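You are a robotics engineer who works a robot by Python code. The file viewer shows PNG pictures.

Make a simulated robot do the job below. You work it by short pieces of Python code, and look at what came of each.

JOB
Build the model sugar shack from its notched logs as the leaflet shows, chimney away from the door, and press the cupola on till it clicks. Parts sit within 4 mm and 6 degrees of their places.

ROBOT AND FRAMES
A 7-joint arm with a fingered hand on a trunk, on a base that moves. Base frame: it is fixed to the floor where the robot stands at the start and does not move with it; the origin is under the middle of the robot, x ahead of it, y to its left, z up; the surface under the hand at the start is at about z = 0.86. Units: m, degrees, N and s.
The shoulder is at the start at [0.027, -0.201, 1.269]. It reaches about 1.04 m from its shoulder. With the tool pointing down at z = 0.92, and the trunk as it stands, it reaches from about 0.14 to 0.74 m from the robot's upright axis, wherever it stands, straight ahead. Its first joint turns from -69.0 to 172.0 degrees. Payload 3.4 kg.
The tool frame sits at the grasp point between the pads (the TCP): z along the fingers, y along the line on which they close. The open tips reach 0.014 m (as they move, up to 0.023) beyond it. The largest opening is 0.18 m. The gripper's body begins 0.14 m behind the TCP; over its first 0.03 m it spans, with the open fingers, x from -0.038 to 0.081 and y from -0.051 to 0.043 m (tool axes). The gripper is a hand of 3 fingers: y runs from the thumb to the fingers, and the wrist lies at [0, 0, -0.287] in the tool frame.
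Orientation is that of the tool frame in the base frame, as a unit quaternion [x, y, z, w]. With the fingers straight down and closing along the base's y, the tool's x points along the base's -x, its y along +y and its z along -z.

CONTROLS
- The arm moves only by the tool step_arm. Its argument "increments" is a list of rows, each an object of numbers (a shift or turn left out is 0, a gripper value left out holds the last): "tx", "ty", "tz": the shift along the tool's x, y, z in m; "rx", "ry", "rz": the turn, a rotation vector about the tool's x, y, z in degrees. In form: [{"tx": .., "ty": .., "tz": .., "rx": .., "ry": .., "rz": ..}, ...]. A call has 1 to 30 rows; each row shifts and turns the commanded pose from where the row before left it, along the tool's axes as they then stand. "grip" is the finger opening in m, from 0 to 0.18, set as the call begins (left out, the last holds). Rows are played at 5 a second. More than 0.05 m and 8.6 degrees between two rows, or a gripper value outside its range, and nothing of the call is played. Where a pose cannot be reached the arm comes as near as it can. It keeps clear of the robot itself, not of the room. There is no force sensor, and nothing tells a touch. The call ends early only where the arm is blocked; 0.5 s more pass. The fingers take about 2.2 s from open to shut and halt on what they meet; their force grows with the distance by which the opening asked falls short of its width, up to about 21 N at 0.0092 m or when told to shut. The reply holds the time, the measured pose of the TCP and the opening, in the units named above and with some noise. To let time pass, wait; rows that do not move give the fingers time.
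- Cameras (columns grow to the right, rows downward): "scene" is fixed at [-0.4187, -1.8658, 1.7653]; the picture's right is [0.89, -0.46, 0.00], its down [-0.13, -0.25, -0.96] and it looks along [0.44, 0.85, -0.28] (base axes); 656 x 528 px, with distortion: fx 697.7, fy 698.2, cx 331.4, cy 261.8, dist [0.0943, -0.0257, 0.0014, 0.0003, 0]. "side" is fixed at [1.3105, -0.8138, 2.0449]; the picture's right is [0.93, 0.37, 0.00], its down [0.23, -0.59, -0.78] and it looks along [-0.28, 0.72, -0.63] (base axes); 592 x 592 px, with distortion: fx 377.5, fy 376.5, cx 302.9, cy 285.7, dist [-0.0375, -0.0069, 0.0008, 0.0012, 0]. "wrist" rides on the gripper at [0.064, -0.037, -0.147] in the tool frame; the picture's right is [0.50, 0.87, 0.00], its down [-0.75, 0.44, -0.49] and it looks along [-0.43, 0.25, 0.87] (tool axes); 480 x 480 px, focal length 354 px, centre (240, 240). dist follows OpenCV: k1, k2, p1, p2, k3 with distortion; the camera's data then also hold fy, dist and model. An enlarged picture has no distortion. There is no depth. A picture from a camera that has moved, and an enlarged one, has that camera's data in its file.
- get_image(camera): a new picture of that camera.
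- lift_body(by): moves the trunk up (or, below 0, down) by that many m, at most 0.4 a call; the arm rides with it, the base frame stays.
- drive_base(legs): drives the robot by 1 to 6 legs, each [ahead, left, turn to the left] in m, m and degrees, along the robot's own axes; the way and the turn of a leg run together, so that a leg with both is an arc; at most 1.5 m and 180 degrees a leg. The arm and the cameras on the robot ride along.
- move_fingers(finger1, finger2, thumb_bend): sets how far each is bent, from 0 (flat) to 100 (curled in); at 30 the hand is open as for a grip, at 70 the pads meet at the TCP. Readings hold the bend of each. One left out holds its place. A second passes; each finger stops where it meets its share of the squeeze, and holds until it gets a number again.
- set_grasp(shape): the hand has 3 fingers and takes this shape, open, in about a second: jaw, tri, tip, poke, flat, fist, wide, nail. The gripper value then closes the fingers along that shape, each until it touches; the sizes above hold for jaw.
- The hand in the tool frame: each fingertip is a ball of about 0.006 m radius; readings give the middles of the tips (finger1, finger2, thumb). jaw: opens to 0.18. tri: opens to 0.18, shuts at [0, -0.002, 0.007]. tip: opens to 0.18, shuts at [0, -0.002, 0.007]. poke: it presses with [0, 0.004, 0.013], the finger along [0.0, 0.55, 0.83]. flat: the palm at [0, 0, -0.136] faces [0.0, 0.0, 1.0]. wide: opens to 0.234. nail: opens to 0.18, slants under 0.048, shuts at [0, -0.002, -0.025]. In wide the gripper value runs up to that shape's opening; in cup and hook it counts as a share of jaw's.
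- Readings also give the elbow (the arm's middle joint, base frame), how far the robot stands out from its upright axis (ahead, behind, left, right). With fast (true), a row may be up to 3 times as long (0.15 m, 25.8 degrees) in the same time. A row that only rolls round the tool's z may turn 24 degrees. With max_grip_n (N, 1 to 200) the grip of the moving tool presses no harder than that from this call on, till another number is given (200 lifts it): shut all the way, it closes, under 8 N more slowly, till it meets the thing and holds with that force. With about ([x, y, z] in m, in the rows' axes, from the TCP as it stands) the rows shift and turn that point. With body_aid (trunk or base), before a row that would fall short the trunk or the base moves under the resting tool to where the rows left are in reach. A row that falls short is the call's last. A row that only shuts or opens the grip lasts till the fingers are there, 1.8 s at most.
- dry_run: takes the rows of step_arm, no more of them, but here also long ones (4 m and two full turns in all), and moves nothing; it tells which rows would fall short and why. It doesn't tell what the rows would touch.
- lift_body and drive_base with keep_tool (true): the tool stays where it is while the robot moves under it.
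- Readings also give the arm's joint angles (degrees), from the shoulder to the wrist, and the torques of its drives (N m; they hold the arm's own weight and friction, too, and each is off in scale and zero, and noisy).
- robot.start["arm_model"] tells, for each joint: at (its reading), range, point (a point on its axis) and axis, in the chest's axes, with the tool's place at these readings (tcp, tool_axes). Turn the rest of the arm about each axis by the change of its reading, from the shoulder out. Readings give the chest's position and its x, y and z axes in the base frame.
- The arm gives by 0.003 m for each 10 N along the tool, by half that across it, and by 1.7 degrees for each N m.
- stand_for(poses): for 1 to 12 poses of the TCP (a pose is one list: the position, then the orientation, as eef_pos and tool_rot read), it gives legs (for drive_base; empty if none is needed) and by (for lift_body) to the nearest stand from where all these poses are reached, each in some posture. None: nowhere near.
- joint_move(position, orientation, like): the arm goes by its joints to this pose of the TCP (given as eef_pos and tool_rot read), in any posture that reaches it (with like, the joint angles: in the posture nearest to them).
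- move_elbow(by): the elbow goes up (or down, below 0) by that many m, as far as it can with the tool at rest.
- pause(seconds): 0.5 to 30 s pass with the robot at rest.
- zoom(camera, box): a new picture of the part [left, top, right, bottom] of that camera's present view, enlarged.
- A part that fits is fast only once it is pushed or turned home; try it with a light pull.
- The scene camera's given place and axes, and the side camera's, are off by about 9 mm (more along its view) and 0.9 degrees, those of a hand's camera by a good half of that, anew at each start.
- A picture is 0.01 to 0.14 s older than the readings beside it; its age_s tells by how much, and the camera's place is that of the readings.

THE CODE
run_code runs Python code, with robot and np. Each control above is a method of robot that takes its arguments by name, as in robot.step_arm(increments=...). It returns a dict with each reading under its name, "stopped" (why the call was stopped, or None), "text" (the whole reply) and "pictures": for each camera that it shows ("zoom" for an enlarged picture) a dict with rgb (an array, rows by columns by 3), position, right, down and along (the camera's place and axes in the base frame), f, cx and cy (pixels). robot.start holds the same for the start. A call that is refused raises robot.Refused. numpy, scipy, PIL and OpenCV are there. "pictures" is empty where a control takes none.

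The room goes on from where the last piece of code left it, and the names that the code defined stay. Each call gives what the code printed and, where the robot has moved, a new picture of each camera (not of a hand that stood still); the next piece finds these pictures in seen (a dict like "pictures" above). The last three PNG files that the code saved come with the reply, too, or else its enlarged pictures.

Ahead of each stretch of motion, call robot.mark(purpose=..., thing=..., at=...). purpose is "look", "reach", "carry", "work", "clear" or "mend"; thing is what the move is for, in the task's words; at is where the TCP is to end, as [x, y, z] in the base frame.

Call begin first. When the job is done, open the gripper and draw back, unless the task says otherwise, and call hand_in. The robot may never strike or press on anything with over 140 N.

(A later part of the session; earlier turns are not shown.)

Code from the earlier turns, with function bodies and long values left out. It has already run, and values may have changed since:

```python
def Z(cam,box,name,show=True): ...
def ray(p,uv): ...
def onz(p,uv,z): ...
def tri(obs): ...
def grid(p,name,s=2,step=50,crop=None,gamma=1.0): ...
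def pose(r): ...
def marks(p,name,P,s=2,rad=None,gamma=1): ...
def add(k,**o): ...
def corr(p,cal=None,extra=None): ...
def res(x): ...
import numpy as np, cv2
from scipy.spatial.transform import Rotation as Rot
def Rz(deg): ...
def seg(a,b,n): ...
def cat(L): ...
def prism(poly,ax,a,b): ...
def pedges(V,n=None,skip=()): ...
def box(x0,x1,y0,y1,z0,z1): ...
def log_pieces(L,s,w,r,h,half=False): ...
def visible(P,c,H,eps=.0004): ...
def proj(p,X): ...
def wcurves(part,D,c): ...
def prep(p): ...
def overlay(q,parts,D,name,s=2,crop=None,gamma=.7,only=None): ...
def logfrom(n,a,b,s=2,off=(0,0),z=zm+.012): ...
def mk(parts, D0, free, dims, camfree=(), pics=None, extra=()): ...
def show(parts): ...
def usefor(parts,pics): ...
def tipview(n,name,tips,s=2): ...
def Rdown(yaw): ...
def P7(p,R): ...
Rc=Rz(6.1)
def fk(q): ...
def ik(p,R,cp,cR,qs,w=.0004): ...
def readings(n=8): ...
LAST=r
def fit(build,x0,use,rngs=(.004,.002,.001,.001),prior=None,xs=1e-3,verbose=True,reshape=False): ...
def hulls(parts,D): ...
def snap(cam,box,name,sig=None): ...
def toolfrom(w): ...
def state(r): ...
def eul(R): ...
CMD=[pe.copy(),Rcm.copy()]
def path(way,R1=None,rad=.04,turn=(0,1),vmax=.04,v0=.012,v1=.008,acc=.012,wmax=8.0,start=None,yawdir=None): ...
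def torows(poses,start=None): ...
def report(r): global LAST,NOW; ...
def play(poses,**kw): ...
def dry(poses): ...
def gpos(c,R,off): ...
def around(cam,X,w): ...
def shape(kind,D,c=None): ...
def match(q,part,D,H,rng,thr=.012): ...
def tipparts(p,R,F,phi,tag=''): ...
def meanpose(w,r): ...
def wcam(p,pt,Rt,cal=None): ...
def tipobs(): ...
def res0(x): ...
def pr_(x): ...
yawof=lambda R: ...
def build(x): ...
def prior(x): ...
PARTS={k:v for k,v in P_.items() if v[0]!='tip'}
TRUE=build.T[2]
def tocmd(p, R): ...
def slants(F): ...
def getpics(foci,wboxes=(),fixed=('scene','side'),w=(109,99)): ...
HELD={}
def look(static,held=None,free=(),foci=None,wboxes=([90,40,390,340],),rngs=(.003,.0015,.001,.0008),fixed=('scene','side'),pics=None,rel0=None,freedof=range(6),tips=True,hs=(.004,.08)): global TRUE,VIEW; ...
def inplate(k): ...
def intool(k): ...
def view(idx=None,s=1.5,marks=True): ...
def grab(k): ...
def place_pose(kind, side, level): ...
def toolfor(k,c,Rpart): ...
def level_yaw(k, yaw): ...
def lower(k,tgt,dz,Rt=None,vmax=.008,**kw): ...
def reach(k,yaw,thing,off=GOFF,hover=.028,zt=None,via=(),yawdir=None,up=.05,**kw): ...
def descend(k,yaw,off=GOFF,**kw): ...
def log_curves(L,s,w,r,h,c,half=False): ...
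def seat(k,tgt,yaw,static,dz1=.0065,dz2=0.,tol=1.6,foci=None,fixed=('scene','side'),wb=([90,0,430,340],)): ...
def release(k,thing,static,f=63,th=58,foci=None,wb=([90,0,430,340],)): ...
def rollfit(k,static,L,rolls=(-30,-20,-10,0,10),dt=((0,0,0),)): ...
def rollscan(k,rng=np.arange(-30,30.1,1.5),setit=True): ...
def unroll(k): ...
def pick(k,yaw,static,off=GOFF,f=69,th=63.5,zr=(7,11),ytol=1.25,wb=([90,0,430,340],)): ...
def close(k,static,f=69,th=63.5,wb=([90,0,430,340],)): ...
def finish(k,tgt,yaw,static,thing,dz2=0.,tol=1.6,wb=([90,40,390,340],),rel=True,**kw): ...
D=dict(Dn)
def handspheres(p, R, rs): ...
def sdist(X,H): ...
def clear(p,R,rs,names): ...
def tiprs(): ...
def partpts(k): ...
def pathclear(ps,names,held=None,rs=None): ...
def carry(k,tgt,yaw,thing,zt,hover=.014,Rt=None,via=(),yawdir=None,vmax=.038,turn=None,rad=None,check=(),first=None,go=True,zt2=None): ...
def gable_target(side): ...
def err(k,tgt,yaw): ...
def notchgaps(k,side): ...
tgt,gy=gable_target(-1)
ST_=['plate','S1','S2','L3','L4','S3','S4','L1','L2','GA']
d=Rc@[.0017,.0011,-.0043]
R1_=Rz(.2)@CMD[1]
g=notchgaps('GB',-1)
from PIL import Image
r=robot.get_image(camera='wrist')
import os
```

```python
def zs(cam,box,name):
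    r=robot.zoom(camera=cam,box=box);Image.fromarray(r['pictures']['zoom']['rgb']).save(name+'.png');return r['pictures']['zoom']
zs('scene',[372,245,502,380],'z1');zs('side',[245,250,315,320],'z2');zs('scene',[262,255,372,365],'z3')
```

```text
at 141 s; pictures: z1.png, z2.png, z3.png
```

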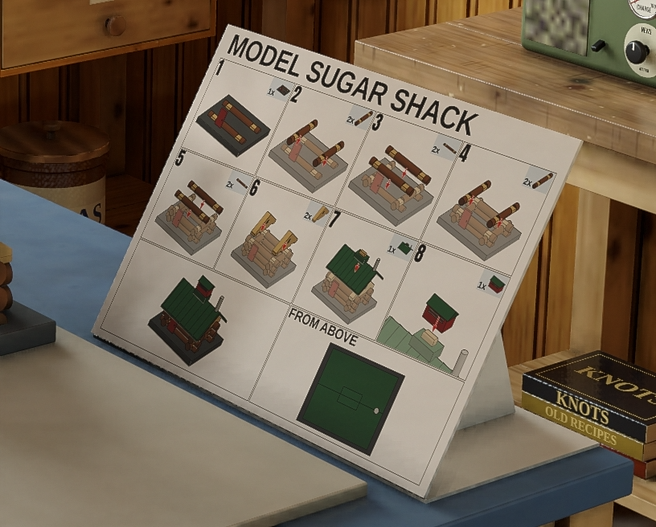

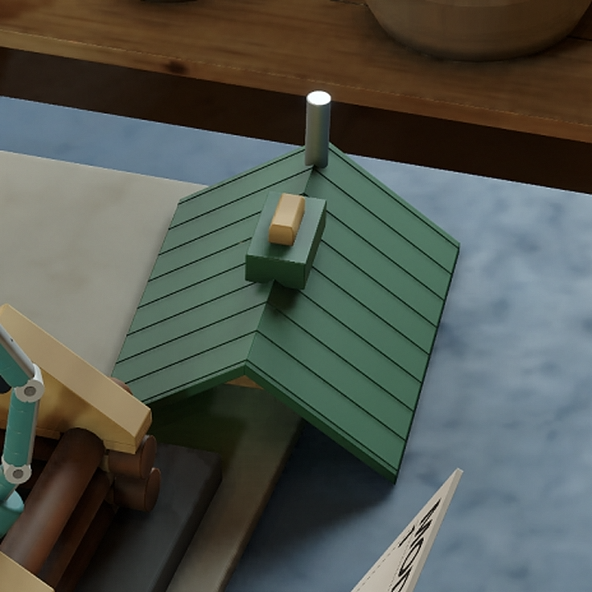

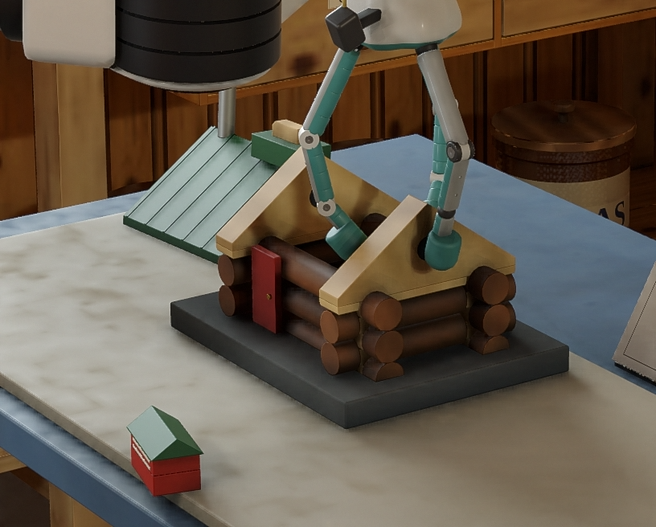

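```python
ST_.append('GB') if 'GB' not in ST_ else None
FL=np.diag([1.,-1,-1])
ROFF=np.array([0,-.010,.011])
def roofgrasp():
    _,Rr,tr=PARTS['roof'];Rg=Rr@FL;return gpos(tr,Rg,ROFF),Rg
pg,Rg=roofgrasp();print(pg,eul(Rg))
pc_,Rc_=tocmd(pg-Rg[:,2]*.03,Rg)
zt=1.055
ps=path([np.r_[CMD[0][:2],zt],np.r_[pc_[:2]-Rg[:2,2]*.05,zt],pc_],Rc_,rad=[.035,.06],turn=[.05,.015],v0=.008,v1=.007)
for p,R in ps: print(p.round(4),eul(R).round(1))
pathclear(ps,['GA','GB','L1','L2','roof'],rs=np.array([.034,.034,.0353]))
pathclear(ps,['GA','GB','L1','L2','roof'],rs=np.array([.041,.041,.041]))
dry(ps)
print(clear(pg,Rg,np.array([.041]*3),['roof','GA']),clear(pg,Rg,np.array([.022,.022,.0306]),['roof','GA']))
print(LAST['joint angles'])
```

```text
[0.6939 0.4539 0.9473] [102.304    0.0268   4.0592]
[0.6258 0.1361 0.9912] [-174.     0.5    2.4]
[0.6258 0.1361 1.0176] [-174.     0.5    2.4]
[0.6291 0.15   1.0504] [-177.8    0.4    2.4]
[0.6382 0.188  1.055 ] [175.    0.3   2.6]
[0.6466 0.2231 1.055 ] [167.    0.2   2.7]
[0.6541 0.2544 1.055 ] [159.1   0.1   2.8]
[0.6611 0.2838 1.055 ] [151.1   0.    3. ]
[0.668  0.3125 1.055 ] [143.1   0.    3.2]
[0.6749 0.3413 1.055 ] [135.1  -0.    3.4]
[0.682  0.3711 1.055 ] [127.1  -0.    3.5]
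[0.6897 0.4032 1.0548] [119.1   0.    3.7]
[0.6974 0.4374 1.0433] [111.2   0.1   3.9]
[0.7    0.4539 1.0123] [105.1   0.1   4. ]
[0.6993 0.4551 0.9881] [102.4   0.1   4.1]
[0.6988 0.455  0.9758] [102.4   0.1   4.1]
clearance mm (links, cups, held): {'GA': [27.6, 23.1], 'GB': [5.7, 6.7], 'L1': [22.1, 14.7], 'L2': [23.1, 15.8], 'roof': [12.9, 10.1]}
clearance mm (links, cups, held): {'GA': [28.6, 24.0], 'GB': [11.4, 10.9], 'L1': [20.1, 14.4], 'L2': [21.2, 15.4], 'roof': [15.1, 10.8]}
15 rows; dry: every row is in reach
fingertips at the last pose, as now bent (base frame): [[0.706, 0.486, 0.969], [0.719, 0.428, 0.969], [0.661, 0.446, 0.972]]
{'roof': (7.8, 5.9), 'GA': (104.8, 117.4)} {'roof': (-2.1, -3.6), 'GA': (110.2, 131.8)}
[86.2, 62.6, -82.9, 107.1, 86.3, -94.9, -36.2]
at 141 s; pictures: scene, wrist, side
```

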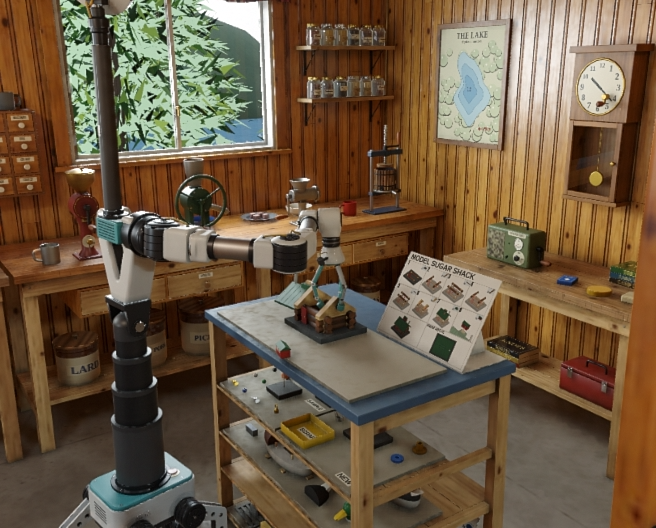

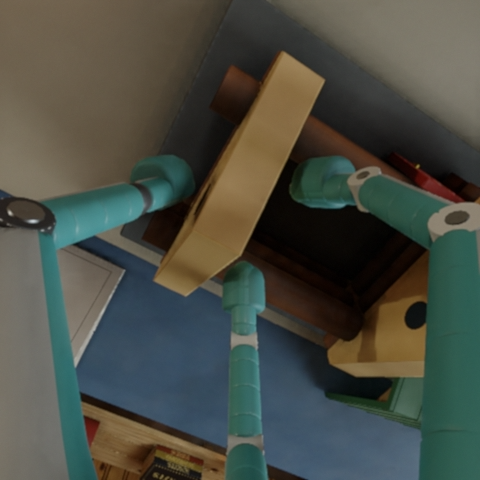

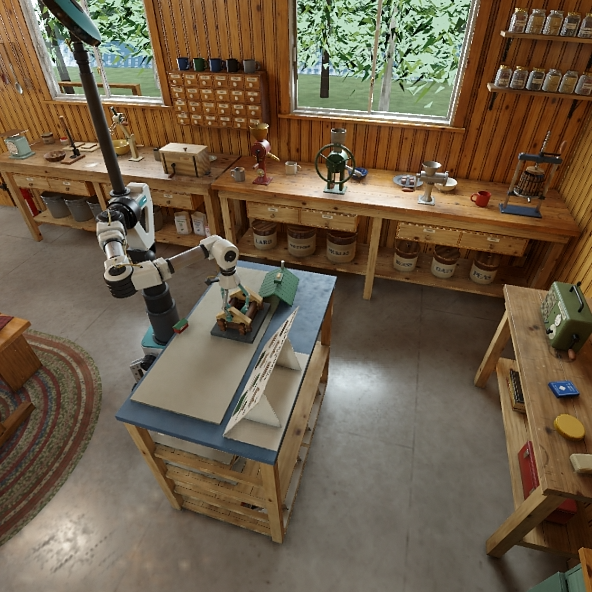

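```python
robot.mark(purpose='reach',thing='roof',at=list(map(float,pg)))
r=play(ps,grip=0.070)
look([],free=['roof'],foci=[CMD[0]-[0,0,.02]],wboxes=([40,0,480,440],),rngs=(.004,.0025,.0015,.001,.0008))
print(intool('roof'));view([1,2,3])
```

```text
t 144.6 stopped None | cmd [0.6988 0.455  0.9758] [102.37   0.15   4.05] | cam-cmd mm [-1.6  2.7  2.4] [102.48  -0.26   4.09] | eef-cmd [-1.8  0.3  2.6] [102.42  -0.28   4.05]
  grip 0.0695 [55.0, 55.0, 54.0] [[0.0353, 0.0199, 0.007], [-0.0352, 0.02, 0.0071], [0.0002, -0.0408, 0.0071]] q [88.8, 13.6, -83.5, 58.6, 87.7, -96.2, 48.0] tq [30.91, 0.02, 6.73, 2.62, -0.69, 0.41, 0.16] chest [0.0, 0.3426, 1.2671]
fit n 856 median px 0.58 
true-cmd mm [-1.4  0.5  2.2] true [0.6974 0.4555 0.978 ] [102.44  -0.27   4.05] vs reading [ 0.3 -1.  -0.3] [ 0.01 -0.02 -0.01]
 roof [0.6836 0.4521 0.9375] [102.25   0.57   4.05]
[ -0.6 -11.3  41.4]
at 145 s; pictures: scene, wrist, side, v0.png, v1.png, v2.png
```

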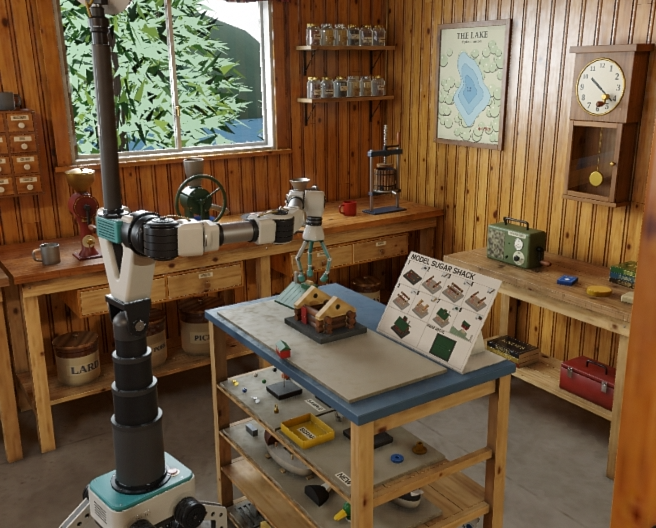

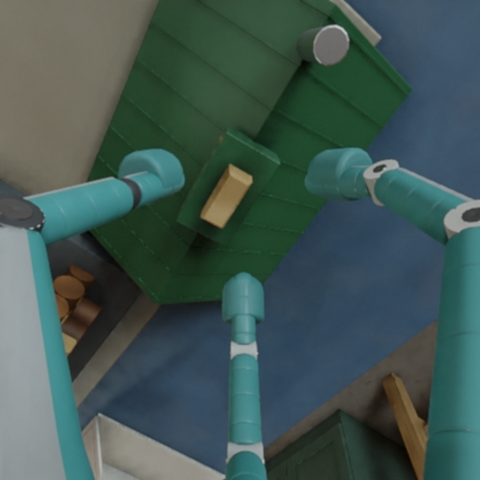

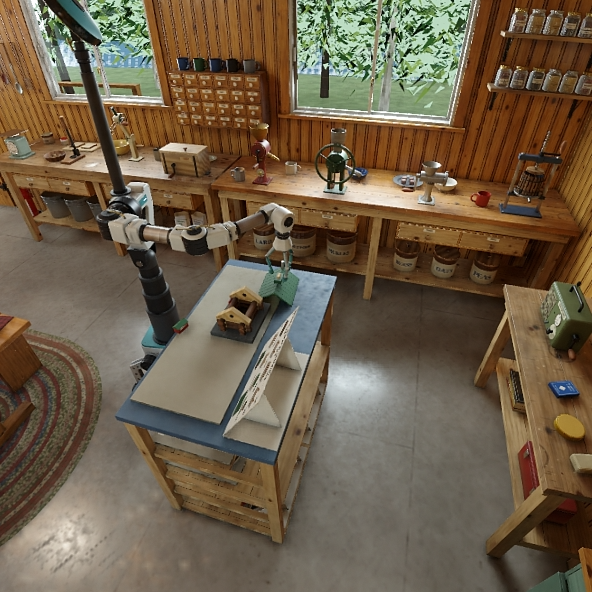

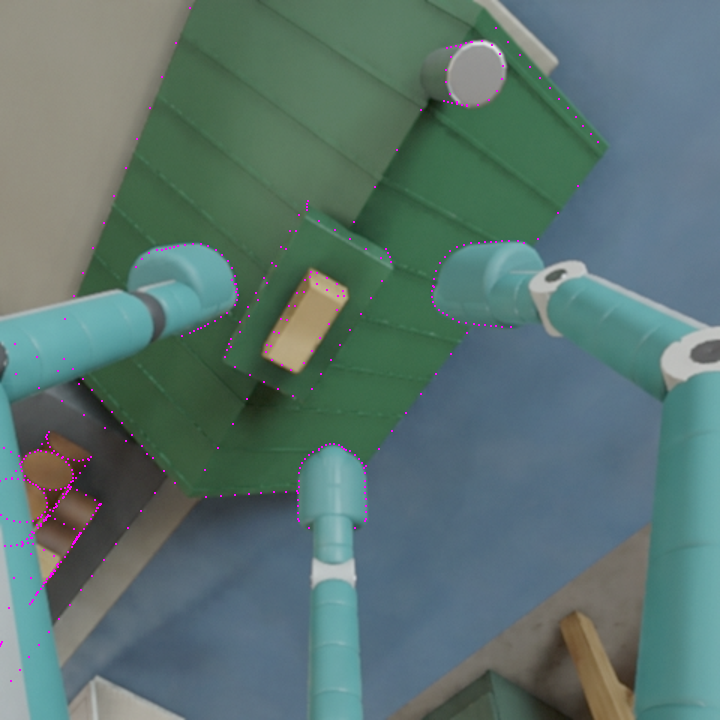

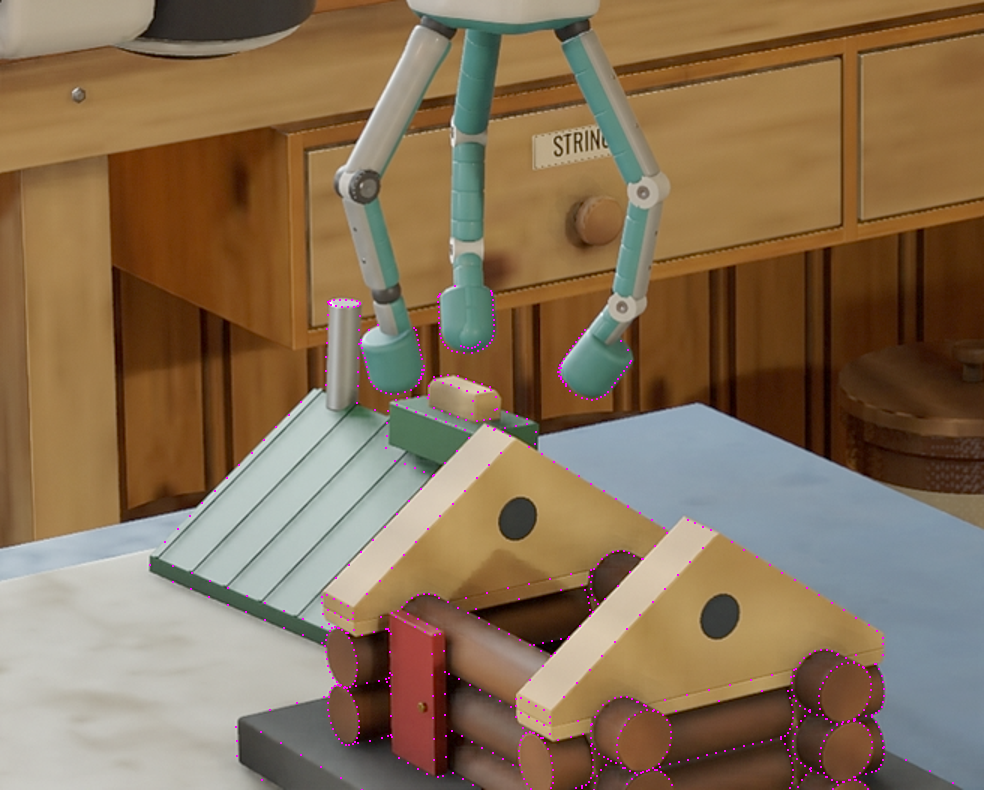

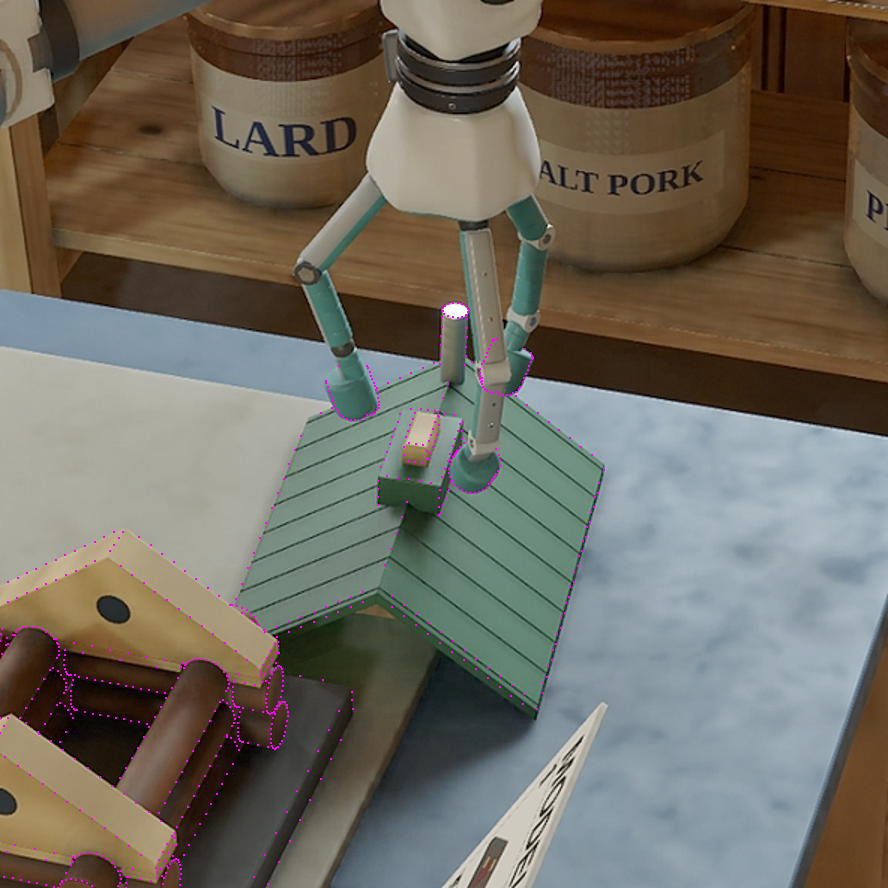

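```python
_,Rr,tr=PARTS['roof'];e=Rot.from_matrix(Rr).as_euler('ZYX',degrees=True);print(e)
PARTS['roof']=('roof',Rot.from_euler('ZYX',[e[0],0,e[2]],degrees=True).as_matrix(),tr)
pg,Rg=roofgrasp();pc_,Rc_=tocmd(pg,Rg)
mid=pc_-Rg[:,2]*.02
r=play(path([mid,pc_],Rc_,rad=.005,turn=(0,.4),v0=.006,v1=.004,acc=.005,vmax=.015),max_grip_n=16)
look([],free=['roof'],foci=[CMD[0]],wboxes=([40,0,480,440],),rngs=(.003,.0015,.001,.0008))
print(intool('roof'));view([1])
```

```text
[102.2456   0.5652   4.048 ]
t 145.8 stopped None | cmd [0.6955 0.4538 0.9455] [102.18   0.42   4.05] | cam-cmd mm [-2.9  2.8  2.4] [102.38   0.44   4.1 ] | eef-cmd [-1.4  0.6  2. ] [102.44   0.38   3.96]
  grip 0.0695 [55.0, 55.0, 54.0] [[0.0353, 0.0199, 0.007], [-0.0352, 0.02, 0.0071], [0.0002, -0.0408, 0.0071]] q [86.4, 13.7, -84.2, 59.5, 85.9, -94.4, 48.7] tq [31.07, 0.54, 6.89, 3.18, -0.75, 0.42, 0.19] chest [0.0001, 0.3424, 1.267]
fit n 828 median px 0.55 
true-cmd mm [-2.   0.8  1.5] true [0.6935 0.4546 0.947 ] [102.41   0.41   4.02] vs reading [ 0.1 -0.9 -0.7] [ 0.   -0.   -0.01]
 roof [0.6832 0.4517 0.9375] [102.12   0.41   4.05]
[ -0.6 -10.   10.2]
at 146 s; pictures: scene, wrist, side, v0.png
```

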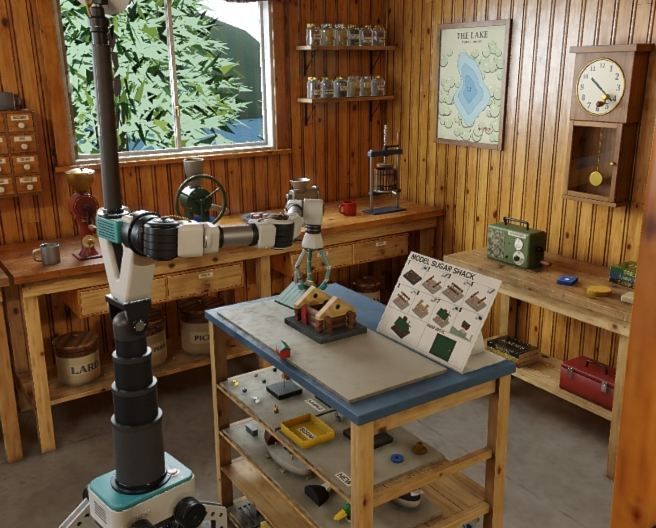

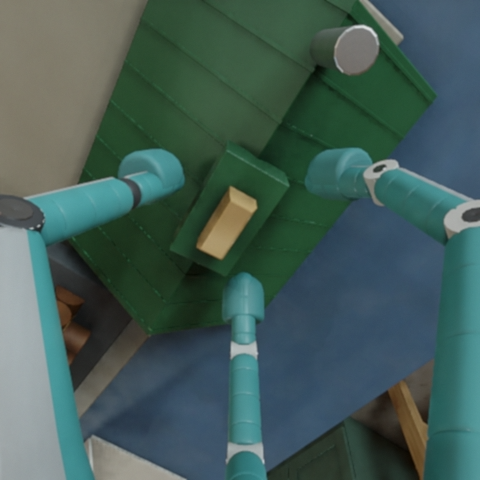

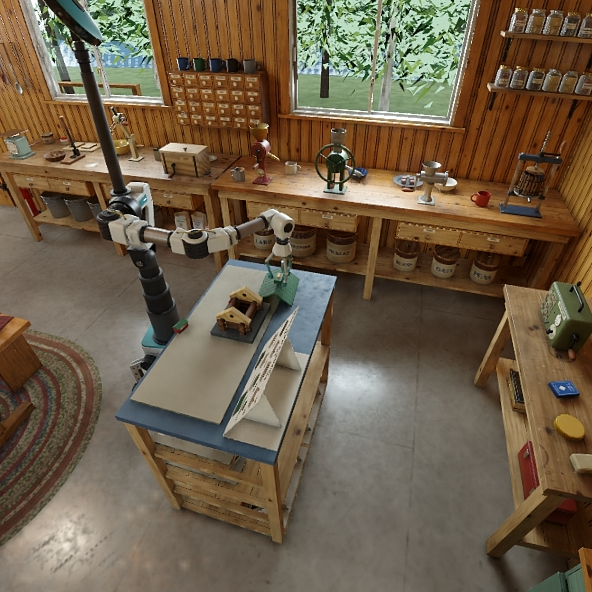

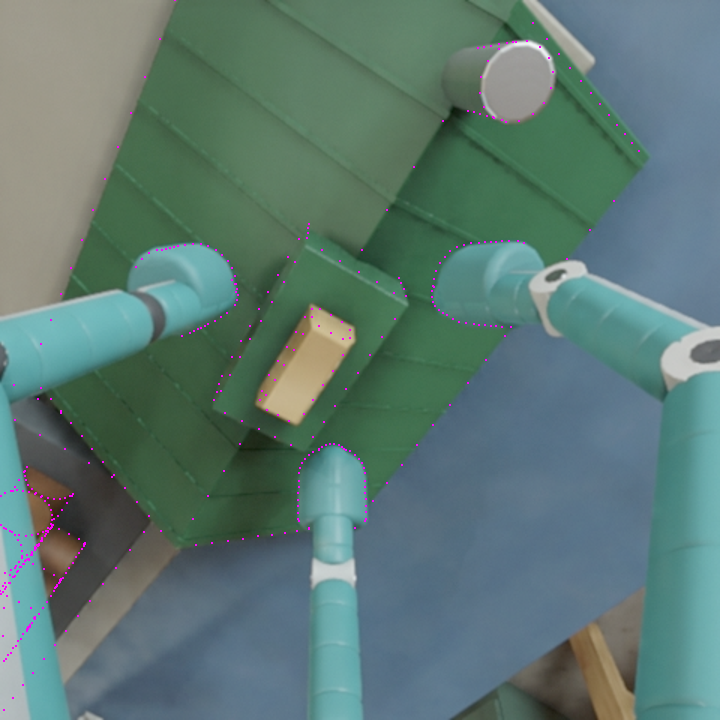

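```python
close('roof',[],f=63.5,th=62.5,wb=([40,0,480,440],))
print(intool('roof'));view([1,3])
```

```text
t 147.2 stopped None | cmd [0.6955 0.4538 0.9455] [102.18   0.42   4.05] | cam-cmd mm [-2.6  2.9  2.3] [102.39   0.43   4.1 ] | eef-cmd [-1.2  0.6  2. ] [102.44   0.38   3.96]
  grip 0.0307 [63.0, 63.0, 61.0] [[0.0193, 0.0119, 0.0082], [-0.0185, 0.0121, 0.008], [0.0008, -0.0285, 0.0084]] q [86.4, 13.7, -84.2, 59.4, 85.9, -94.4, 48.6] tq [30.47, -0.19, 7.66, 2.68, -0.47, 0.22, 0.06] chest [0.0002, 0.3425, 1.267]
fit n 726 median px 0.6 
true-cmd mm [-1.6  1.3  2.1] true [0.6939 0.4551 0.9476] [102.44   0.39   4.02] vs reading [ 0.3 -0.5 -0. ] [ 0.02 -0.    0.02]
 held roof in tool [-0.9 -8.9 10.8] roof [0.6847 0.4521 0.9375] [102.13   0.71   4.01]
[-0.9 -8.9 10.8]
at 147 s; pictures: scene, wrist, side, v0.png, v1.png
```

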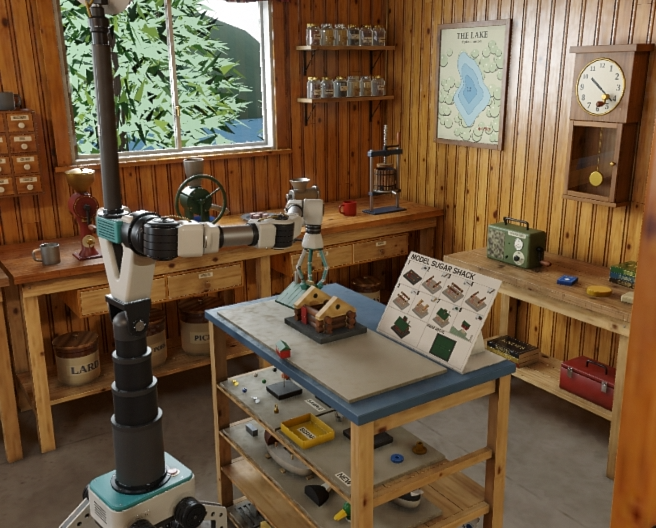

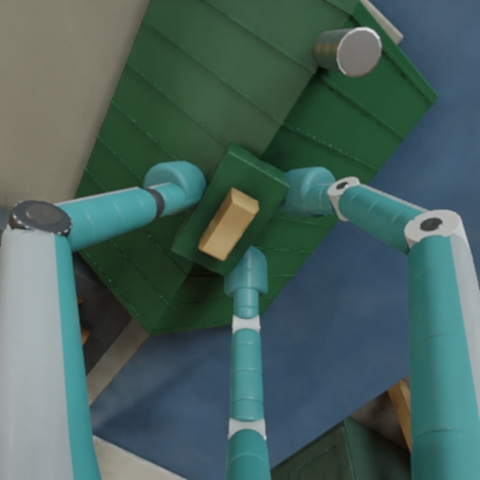

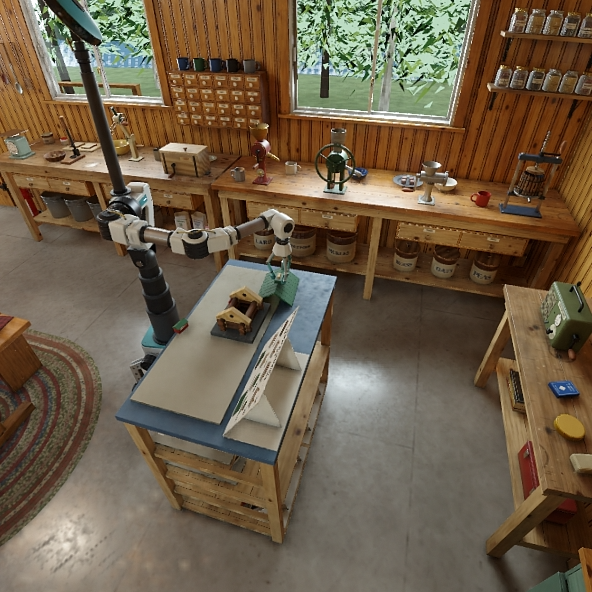

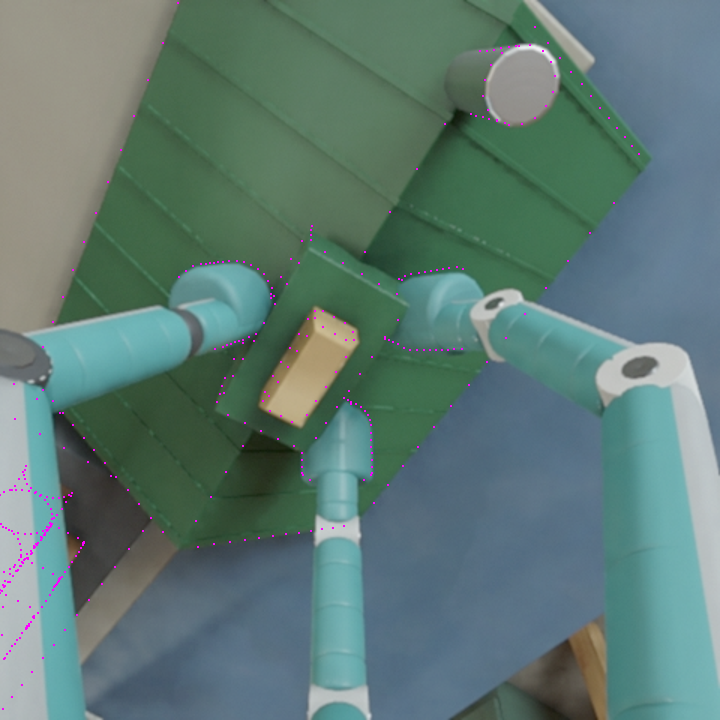

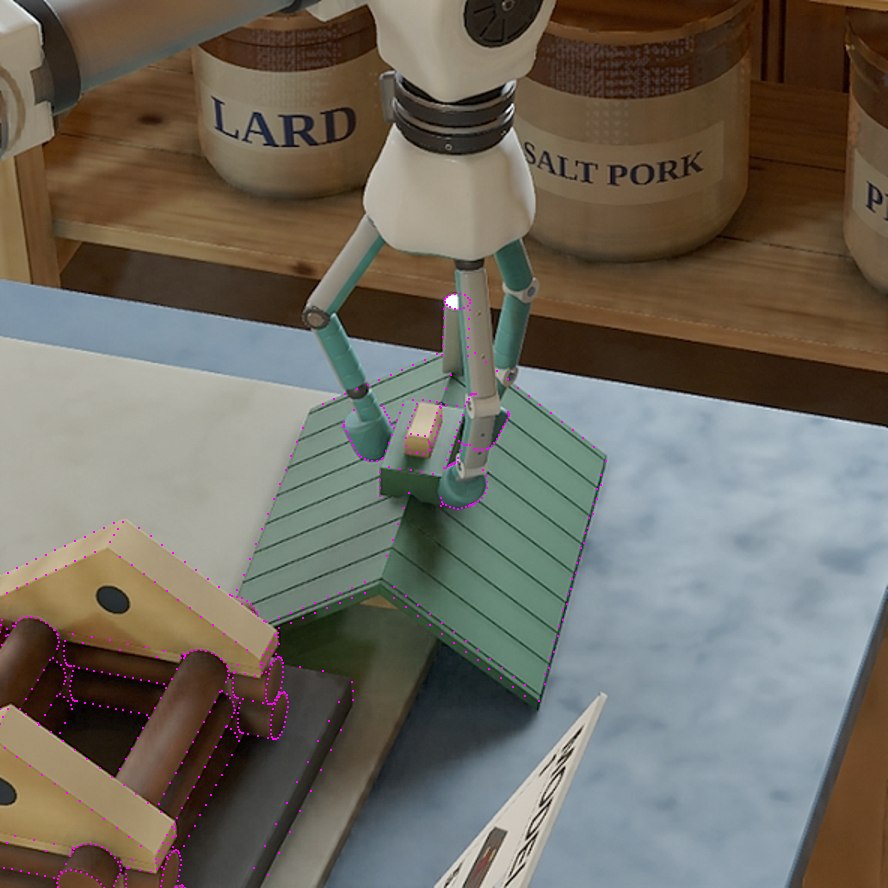

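```python
src=open('lib.py').read();i=src.find('def fit');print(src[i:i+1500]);i=src.find("'roof'");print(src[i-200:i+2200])
def fixedfit(free,foci,n=2,w=(109,99),dof=range(6),rngs=(.002,.0012,.0008,.0008),upd=False,L=None):
    global VIEW
    if L is None:
        L=[]
        for X in foci:
            for cam,ww in zip(('scene','side'),w):
                for _ in range(n): L.append(snap(cam,around(cam,X,ww),'tmp'))
    fx={str(i):corr(q) for i,q in enumerate(L)};fr=[(k,i) for k in free for i in dof]
    def build(x):
        P=dict(PARTS);v={k:np.zeros(6) for k in free}
        for (k,i),a in zip(fr,x): v[k][i]=a
        for k in free: P[k]=(PARTS[k][0],PARTS[k][1]@Rot.from_rotvec(v[k][3:]).as_matrix(),PARTS[k][2]+v[k][:3])
        return P,D,fx
    sig=np.array([.004 if i<3 else .08 for k,i in fr])
    x,s=fit(build,np.zeros(len(fr)),[(c,k) for c in fx for k in free],rngs=rngs,prior=lambda x:2*x/sig)
    P,_,Cm=build(x);VIEW=(P,Cm,L);_,Rp,tp=P['plate']
    for k in free:
        print(k,(Rp.T@(P[k][2]-tp)*1000).round(1),Rot.from_matrix(Rp.T@P[k][1]).as_euler('ZYX',degrees=True).round(2), ('apex',(Rp.T@(P[k][2]+P[k][1]@[0,0,D['gh']]-tp)*1000).round(1)) if P[k][0]=='gable' else '')
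        if upd: PARTS[k]=P[k]
    return P
P_=fixedfit(['plate','GA','GB','L1','L2'],[np.array([.618,.193,.95])]);show({'plate':P_['plate']});view([0,2])
```

```text
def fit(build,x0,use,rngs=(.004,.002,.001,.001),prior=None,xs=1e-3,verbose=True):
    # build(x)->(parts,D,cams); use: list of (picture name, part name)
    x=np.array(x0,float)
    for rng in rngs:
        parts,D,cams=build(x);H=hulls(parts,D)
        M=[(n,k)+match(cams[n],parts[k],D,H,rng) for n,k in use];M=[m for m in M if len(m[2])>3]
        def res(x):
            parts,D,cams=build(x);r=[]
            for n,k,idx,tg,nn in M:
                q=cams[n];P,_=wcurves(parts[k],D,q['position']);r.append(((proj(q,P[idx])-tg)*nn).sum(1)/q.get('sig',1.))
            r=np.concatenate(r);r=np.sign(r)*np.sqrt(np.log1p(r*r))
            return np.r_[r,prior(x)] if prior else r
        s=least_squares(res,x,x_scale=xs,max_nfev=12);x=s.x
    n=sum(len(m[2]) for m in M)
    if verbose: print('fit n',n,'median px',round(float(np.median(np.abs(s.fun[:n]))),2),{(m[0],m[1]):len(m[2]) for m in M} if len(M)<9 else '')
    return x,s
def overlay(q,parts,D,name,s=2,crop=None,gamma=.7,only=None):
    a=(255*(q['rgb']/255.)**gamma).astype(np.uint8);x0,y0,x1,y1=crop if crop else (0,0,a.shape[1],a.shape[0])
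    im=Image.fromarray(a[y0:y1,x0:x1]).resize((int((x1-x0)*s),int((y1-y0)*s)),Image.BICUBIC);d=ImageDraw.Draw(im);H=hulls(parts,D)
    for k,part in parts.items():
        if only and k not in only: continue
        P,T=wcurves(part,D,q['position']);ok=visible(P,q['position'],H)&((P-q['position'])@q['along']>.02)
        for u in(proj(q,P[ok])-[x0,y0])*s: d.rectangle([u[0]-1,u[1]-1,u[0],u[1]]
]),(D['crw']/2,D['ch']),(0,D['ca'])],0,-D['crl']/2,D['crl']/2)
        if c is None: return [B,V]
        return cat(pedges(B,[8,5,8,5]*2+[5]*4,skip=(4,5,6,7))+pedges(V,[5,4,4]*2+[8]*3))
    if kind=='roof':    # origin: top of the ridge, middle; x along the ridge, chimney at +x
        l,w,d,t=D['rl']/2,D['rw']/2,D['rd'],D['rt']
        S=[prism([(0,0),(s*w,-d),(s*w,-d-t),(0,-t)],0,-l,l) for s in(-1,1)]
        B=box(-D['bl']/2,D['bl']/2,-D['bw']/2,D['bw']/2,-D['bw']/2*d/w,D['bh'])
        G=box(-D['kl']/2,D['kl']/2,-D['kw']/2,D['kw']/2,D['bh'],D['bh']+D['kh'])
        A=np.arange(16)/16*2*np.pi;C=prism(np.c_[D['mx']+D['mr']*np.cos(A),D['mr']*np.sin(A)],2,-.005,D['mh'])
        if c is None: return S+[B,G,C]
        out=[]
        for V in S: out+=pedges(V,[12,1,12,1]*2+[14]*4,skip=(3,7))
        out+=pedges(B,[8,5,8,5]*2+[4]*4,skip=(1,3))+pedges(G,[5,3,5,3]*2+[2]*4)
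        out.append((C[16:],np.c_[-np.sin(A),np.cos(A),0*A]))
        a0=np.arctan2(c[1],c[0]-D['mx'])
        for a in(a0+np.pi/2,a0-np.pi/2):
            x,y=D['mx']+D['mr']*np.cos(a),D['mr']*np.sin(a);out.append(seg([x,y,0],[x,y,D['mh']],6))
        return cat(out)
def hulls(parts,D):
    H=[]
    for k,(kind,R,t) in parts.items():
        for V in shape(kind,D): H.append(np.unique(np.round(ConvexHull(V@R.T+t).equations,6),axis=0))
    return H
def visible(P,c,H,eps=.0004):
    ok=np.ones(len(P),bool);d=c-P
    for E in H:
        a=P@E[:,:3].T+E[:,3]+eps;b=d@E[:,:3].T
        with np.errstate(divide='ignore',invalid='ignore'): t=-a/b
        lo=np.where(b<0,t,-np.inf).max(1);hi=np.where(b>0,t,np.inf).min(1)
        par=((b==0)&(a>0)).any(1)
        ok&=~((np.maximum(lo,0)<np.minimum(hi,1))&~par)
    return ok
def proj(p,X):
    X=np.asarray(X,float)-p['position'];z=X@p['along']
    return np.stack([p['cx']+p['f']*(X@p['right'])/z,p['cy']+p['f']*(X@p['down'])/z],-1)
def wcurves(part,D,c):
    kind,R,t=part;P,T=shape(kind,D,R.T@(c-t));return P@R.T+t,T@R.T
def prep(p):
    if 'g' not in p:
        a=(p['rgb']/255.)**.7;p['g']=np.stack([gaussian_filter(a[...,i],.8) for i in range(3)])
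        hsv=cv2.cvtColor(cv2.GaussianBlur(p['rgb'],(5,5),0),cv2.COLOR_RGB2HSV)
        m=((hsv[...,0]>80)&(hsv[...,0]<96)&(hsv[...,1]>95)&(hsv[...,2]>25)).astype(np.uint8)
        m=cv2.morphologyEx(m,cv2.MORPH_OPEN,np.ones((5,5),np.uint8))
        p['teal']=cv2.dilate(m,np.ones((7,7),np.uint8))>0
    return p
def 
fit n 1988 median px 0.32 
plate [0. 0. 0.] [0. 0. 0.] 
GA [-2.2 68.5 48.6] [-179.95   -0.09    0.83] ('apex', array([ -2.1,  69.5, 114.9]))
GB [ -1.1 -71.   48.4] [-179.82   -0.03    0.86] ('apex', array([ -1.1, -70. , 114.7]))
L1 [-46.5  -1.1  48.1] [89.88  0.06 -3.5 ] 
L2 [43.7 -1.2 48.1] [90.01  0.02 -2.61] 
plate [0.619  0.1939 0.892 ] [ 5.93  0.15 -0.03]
at 147 s; pictures: v0.png, v1.png
```

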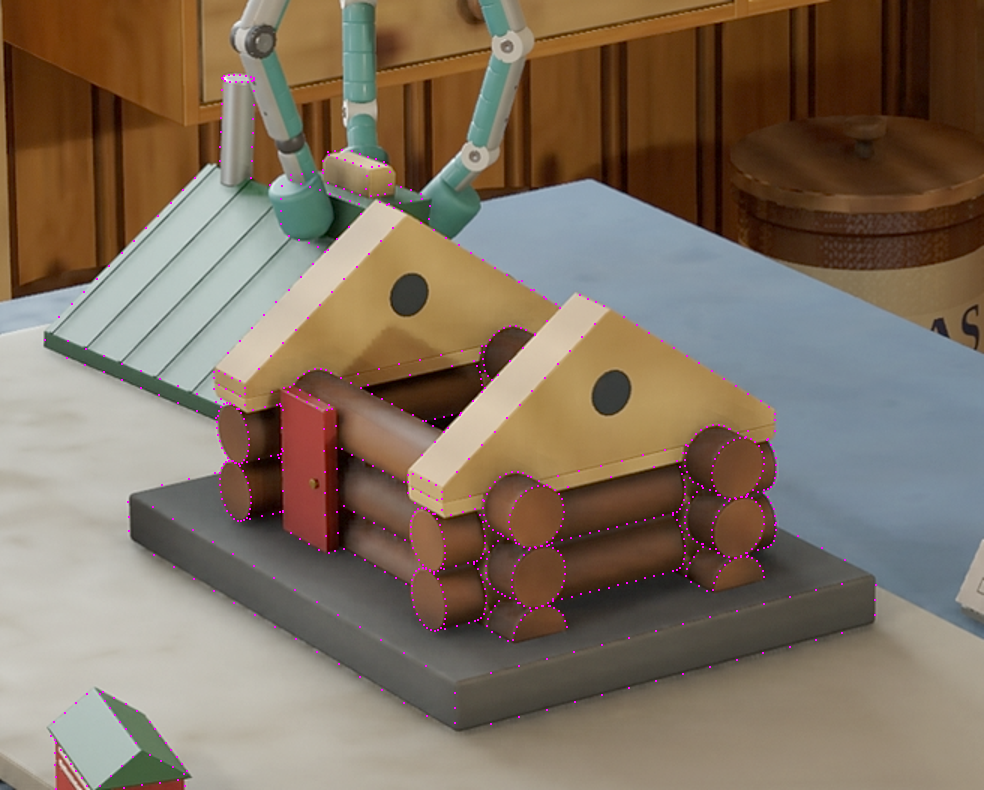

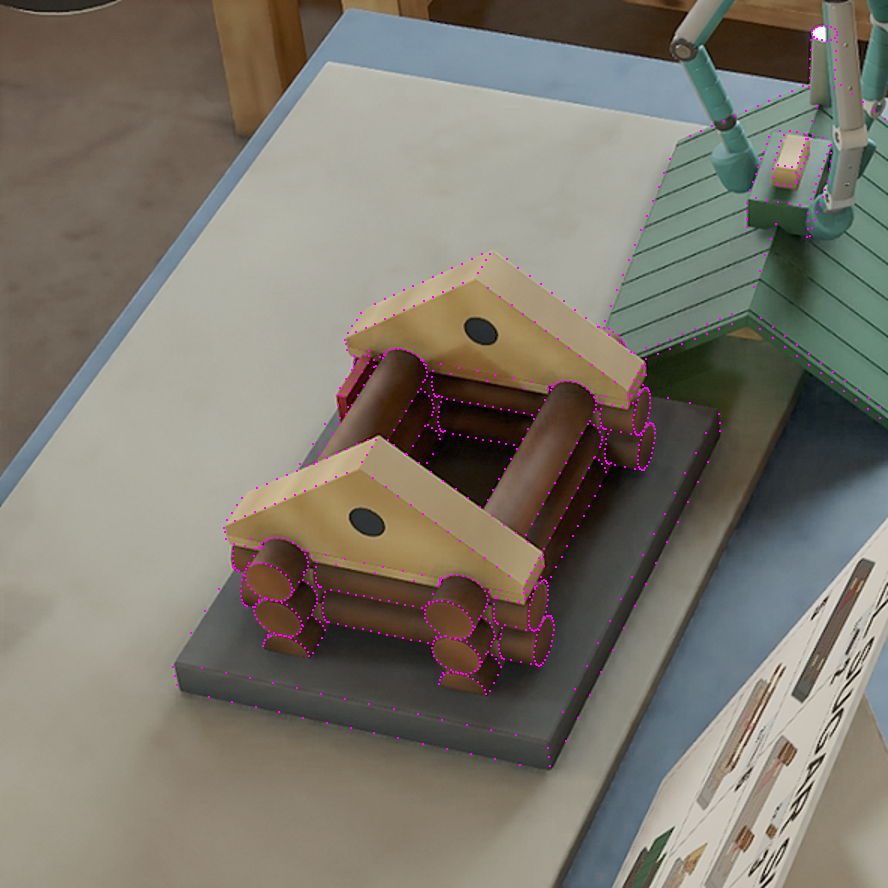

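```python
for k in('GA','GB'): PARTS[k]=P_[k]
_,Rp,tp=PARTS['plate']
RT=tp+Rp@np.array([-.0013,-.0004,.122]);RY=276.2
pt,Rtt=toolfor('roof',RT,Rz(RY));pc_,Rc_=tocmd(pt+[0,0,.034],Rtt);print(pt,eul(Rtt),pc_)
zt=1.118
def roofpath(wmax=8.3):
    return path([np.r_[CMD[0][:2],zt],np.r_[pc_[:2],zt],pc_],Rc_,rad=[.07,.04],turn=[.03,.07],v0=.006,v1=.007,acc=.009,vmax=.038,wmax=wmax,yawdir=1)
ps=roofpath()
for p,R in ps: print(p.round(4),eul(R).round(1))
rows=torows(ps);print(max(np.linalg.norm([r['rx'],r['ry'],r['rz']]) for r in rows))
pathclear(ps,['GA','GB','L1','L2','plate'],held='roof')
dry(ps)
```

```text
[0.6091 0.1916 1.0248] [-83.4744  -0.3009   0.0033] [0.6107 0.1903 1.0567]
[0.6955 0.4538 0.9562] [102.2   0.4   4. ]
[0.6955 0.4538 0.9754] [102.2   0.4   4. ]
[0.6955 0.4538 1.0014] [109.5   0.2   4.1]
[0.6955 0.4538 1.0237] [117.6  -0.1   4. ]
[0.6955 0.4538 1.0428] [125.7  -0.4   4. ]
[0.6953 0.4532 1.0601] [133.7  -0.7   3.9]
[0.6944 0.4504 1.0759] [141.8  -0.9   3.7]
[0.6926 0.4448 1.09  ] [149.9  -1.2   3.6]
[0.6898 0.4362 1.1015] [158.   -1.4   3.4]
[0.6863 0.4251 1.1097] [166.1  -1.5   3.1]
[0.6823 0.4127 1.1148] [174.2  -1.7   2.9]
[0.6781 0.3998 1.1173] [-177.7   -1.8    2.6]
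[0.674  0.3868 1.118 ] [-169.7   -1.8    2.3]
[0.6697 0.3737 1.118 ] [-161.6   -1.9    2. ]
[0.6655 0.3605 1.118 ] [-153.5   -1.9    1.8]
[0.6612 0.3472 1.118 ] [-145.4   -1.8    1.5]
[0.6568 0.3335 1.118 ] [-137.3   -1.7    1.2]
[0.6523 0.3194 1.118 ] [-129.2   -1.6    1. ]
[0.6475 0.3046 1.118 ] [-121.1   -1.4    0.7]
[0.6425 0.289  1.118 ] [-113.    -1.2    0.5]
[0.6371 0.2721 1.118 ] [-104.9   -1.     0.3]
[0.631  0.2532 1.118 ] [-96.9  -0.7   0.2]
[0.6237 0.2307 1.118 ] [-88.8  -0.5   0.1]
[0.6146 0.2025 1.1104] [-83.7  -0.3   0. ]
[0.6109 0.1908 1.0864] [-83.7  -0.3   0. ]
[0.6107 0.1903 1.0673] [-83.7  -0.3   0. ]
[0.6107 0.1903 1.0567] [-83.7  -0.3   0. ]
8.085661940166927
clearance mm (links, cups, held): {'GA': [41.0, 37.2, 25.9], 'GB': [42.9, 39.0, 26.7], 'L1': [96.2, 88.9, 41.1], 'L2': [96.4, 91.8, 19.0], 'plate': [82.6, 89.3, 17.5]}
27 rows; dry: every row is in reach
fingertips at the last pose, as now bent (base frame): [[0.599, 0.169, 1.05], [0.595, 0.207, 1.05], [0.638, 0.192, 1.05]]
at 147 s; pictures: scene, wrist, side
```

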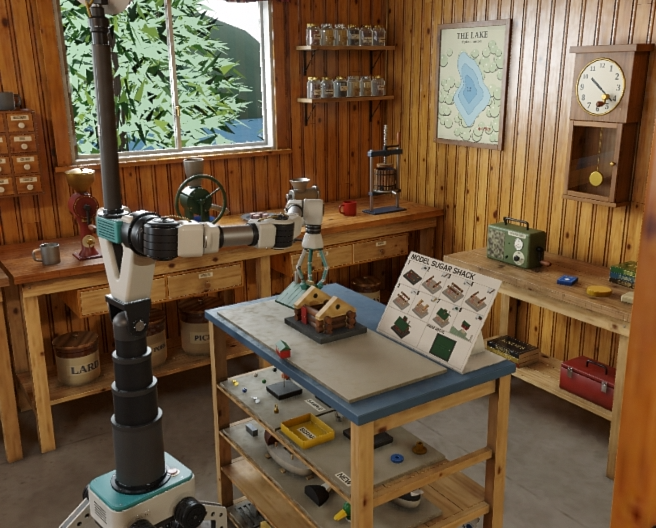

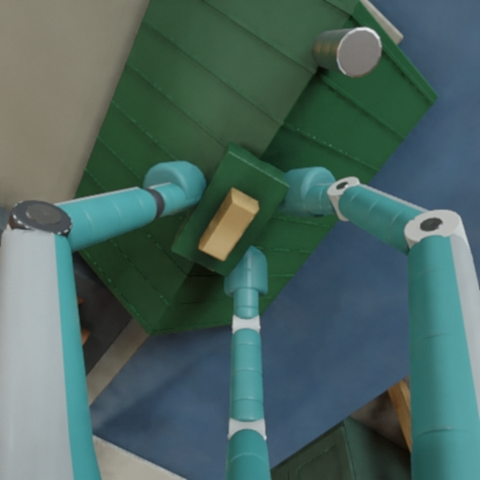

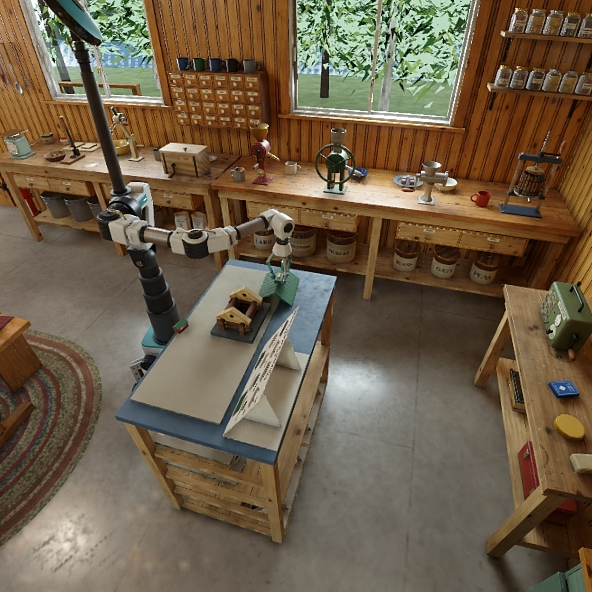

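```python
robot.mark(purpose='carry',thing='roof',at=list(map(float,pt)))
p0,R0=CMD[0].copy(),CMD[1].copy()
r=play([(p0+[0,0,d],R0) for d in(.006,.018,.034)])
old=HELD['roof']
look([],held='roof',foci=[CMD[0]-[0,0,.02]],wboxes=([40,0,480,440],),rngs=(.004,.0025,.0015,.001,.0008))
print('rel change',((HELD['roof'][1]-old[1])*1000).round(1),np.degrees(Rot.from_matrix(old[0].T@HELD['roof'][0]).as_rotvec()).round(2));view([1,2,3])
```

```text
t 148.5 stopped None | cmd [0.6955 0.4538 0.9795] [102.18   0.42   4.05] | cam-cmd mm [-1.2  0.8  2.2] [102.49   0.5    3.99] | eef-cmd [-2.1  0.6  2.9] [102.44   0.38   3.96]
  grip 0.0306 [63.0, 63.0, 60.0] [[0.0193, 0.0119, 0.0082], [-0.0185, 0.0121, 0.008], [-0.0009, -0.03, 0.0077]] q [89.4, 14.0, -84.0, 60.1, 88.0, -96.7, 49.1] tq [33.19, 0.66, 8.45, 1.81, -0.57, 0.2, 0.15] chest [0.0001, 0.3425, 1.2653]
fit n 822 median px 0.58 
true-cmd mm [-1.7  0.9  2.7] true [0.6938 0.4547 0.9823] [102.47   0.37   3.97] vs reading [-0.1  0.2  0.2] [0.07 0.01 0.  ]
 held roof in tool [-1.4 -9.5 11.2] roof [0.6841 0.4511 0.9717] [102.57   0.63   2.78]
rel change [-0.5 -0.6  0.4] [-1.18 -0.04  0.42]
at 148 s; pictures: scene, wrist, side, v0.png, v1.png, v2.png
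```

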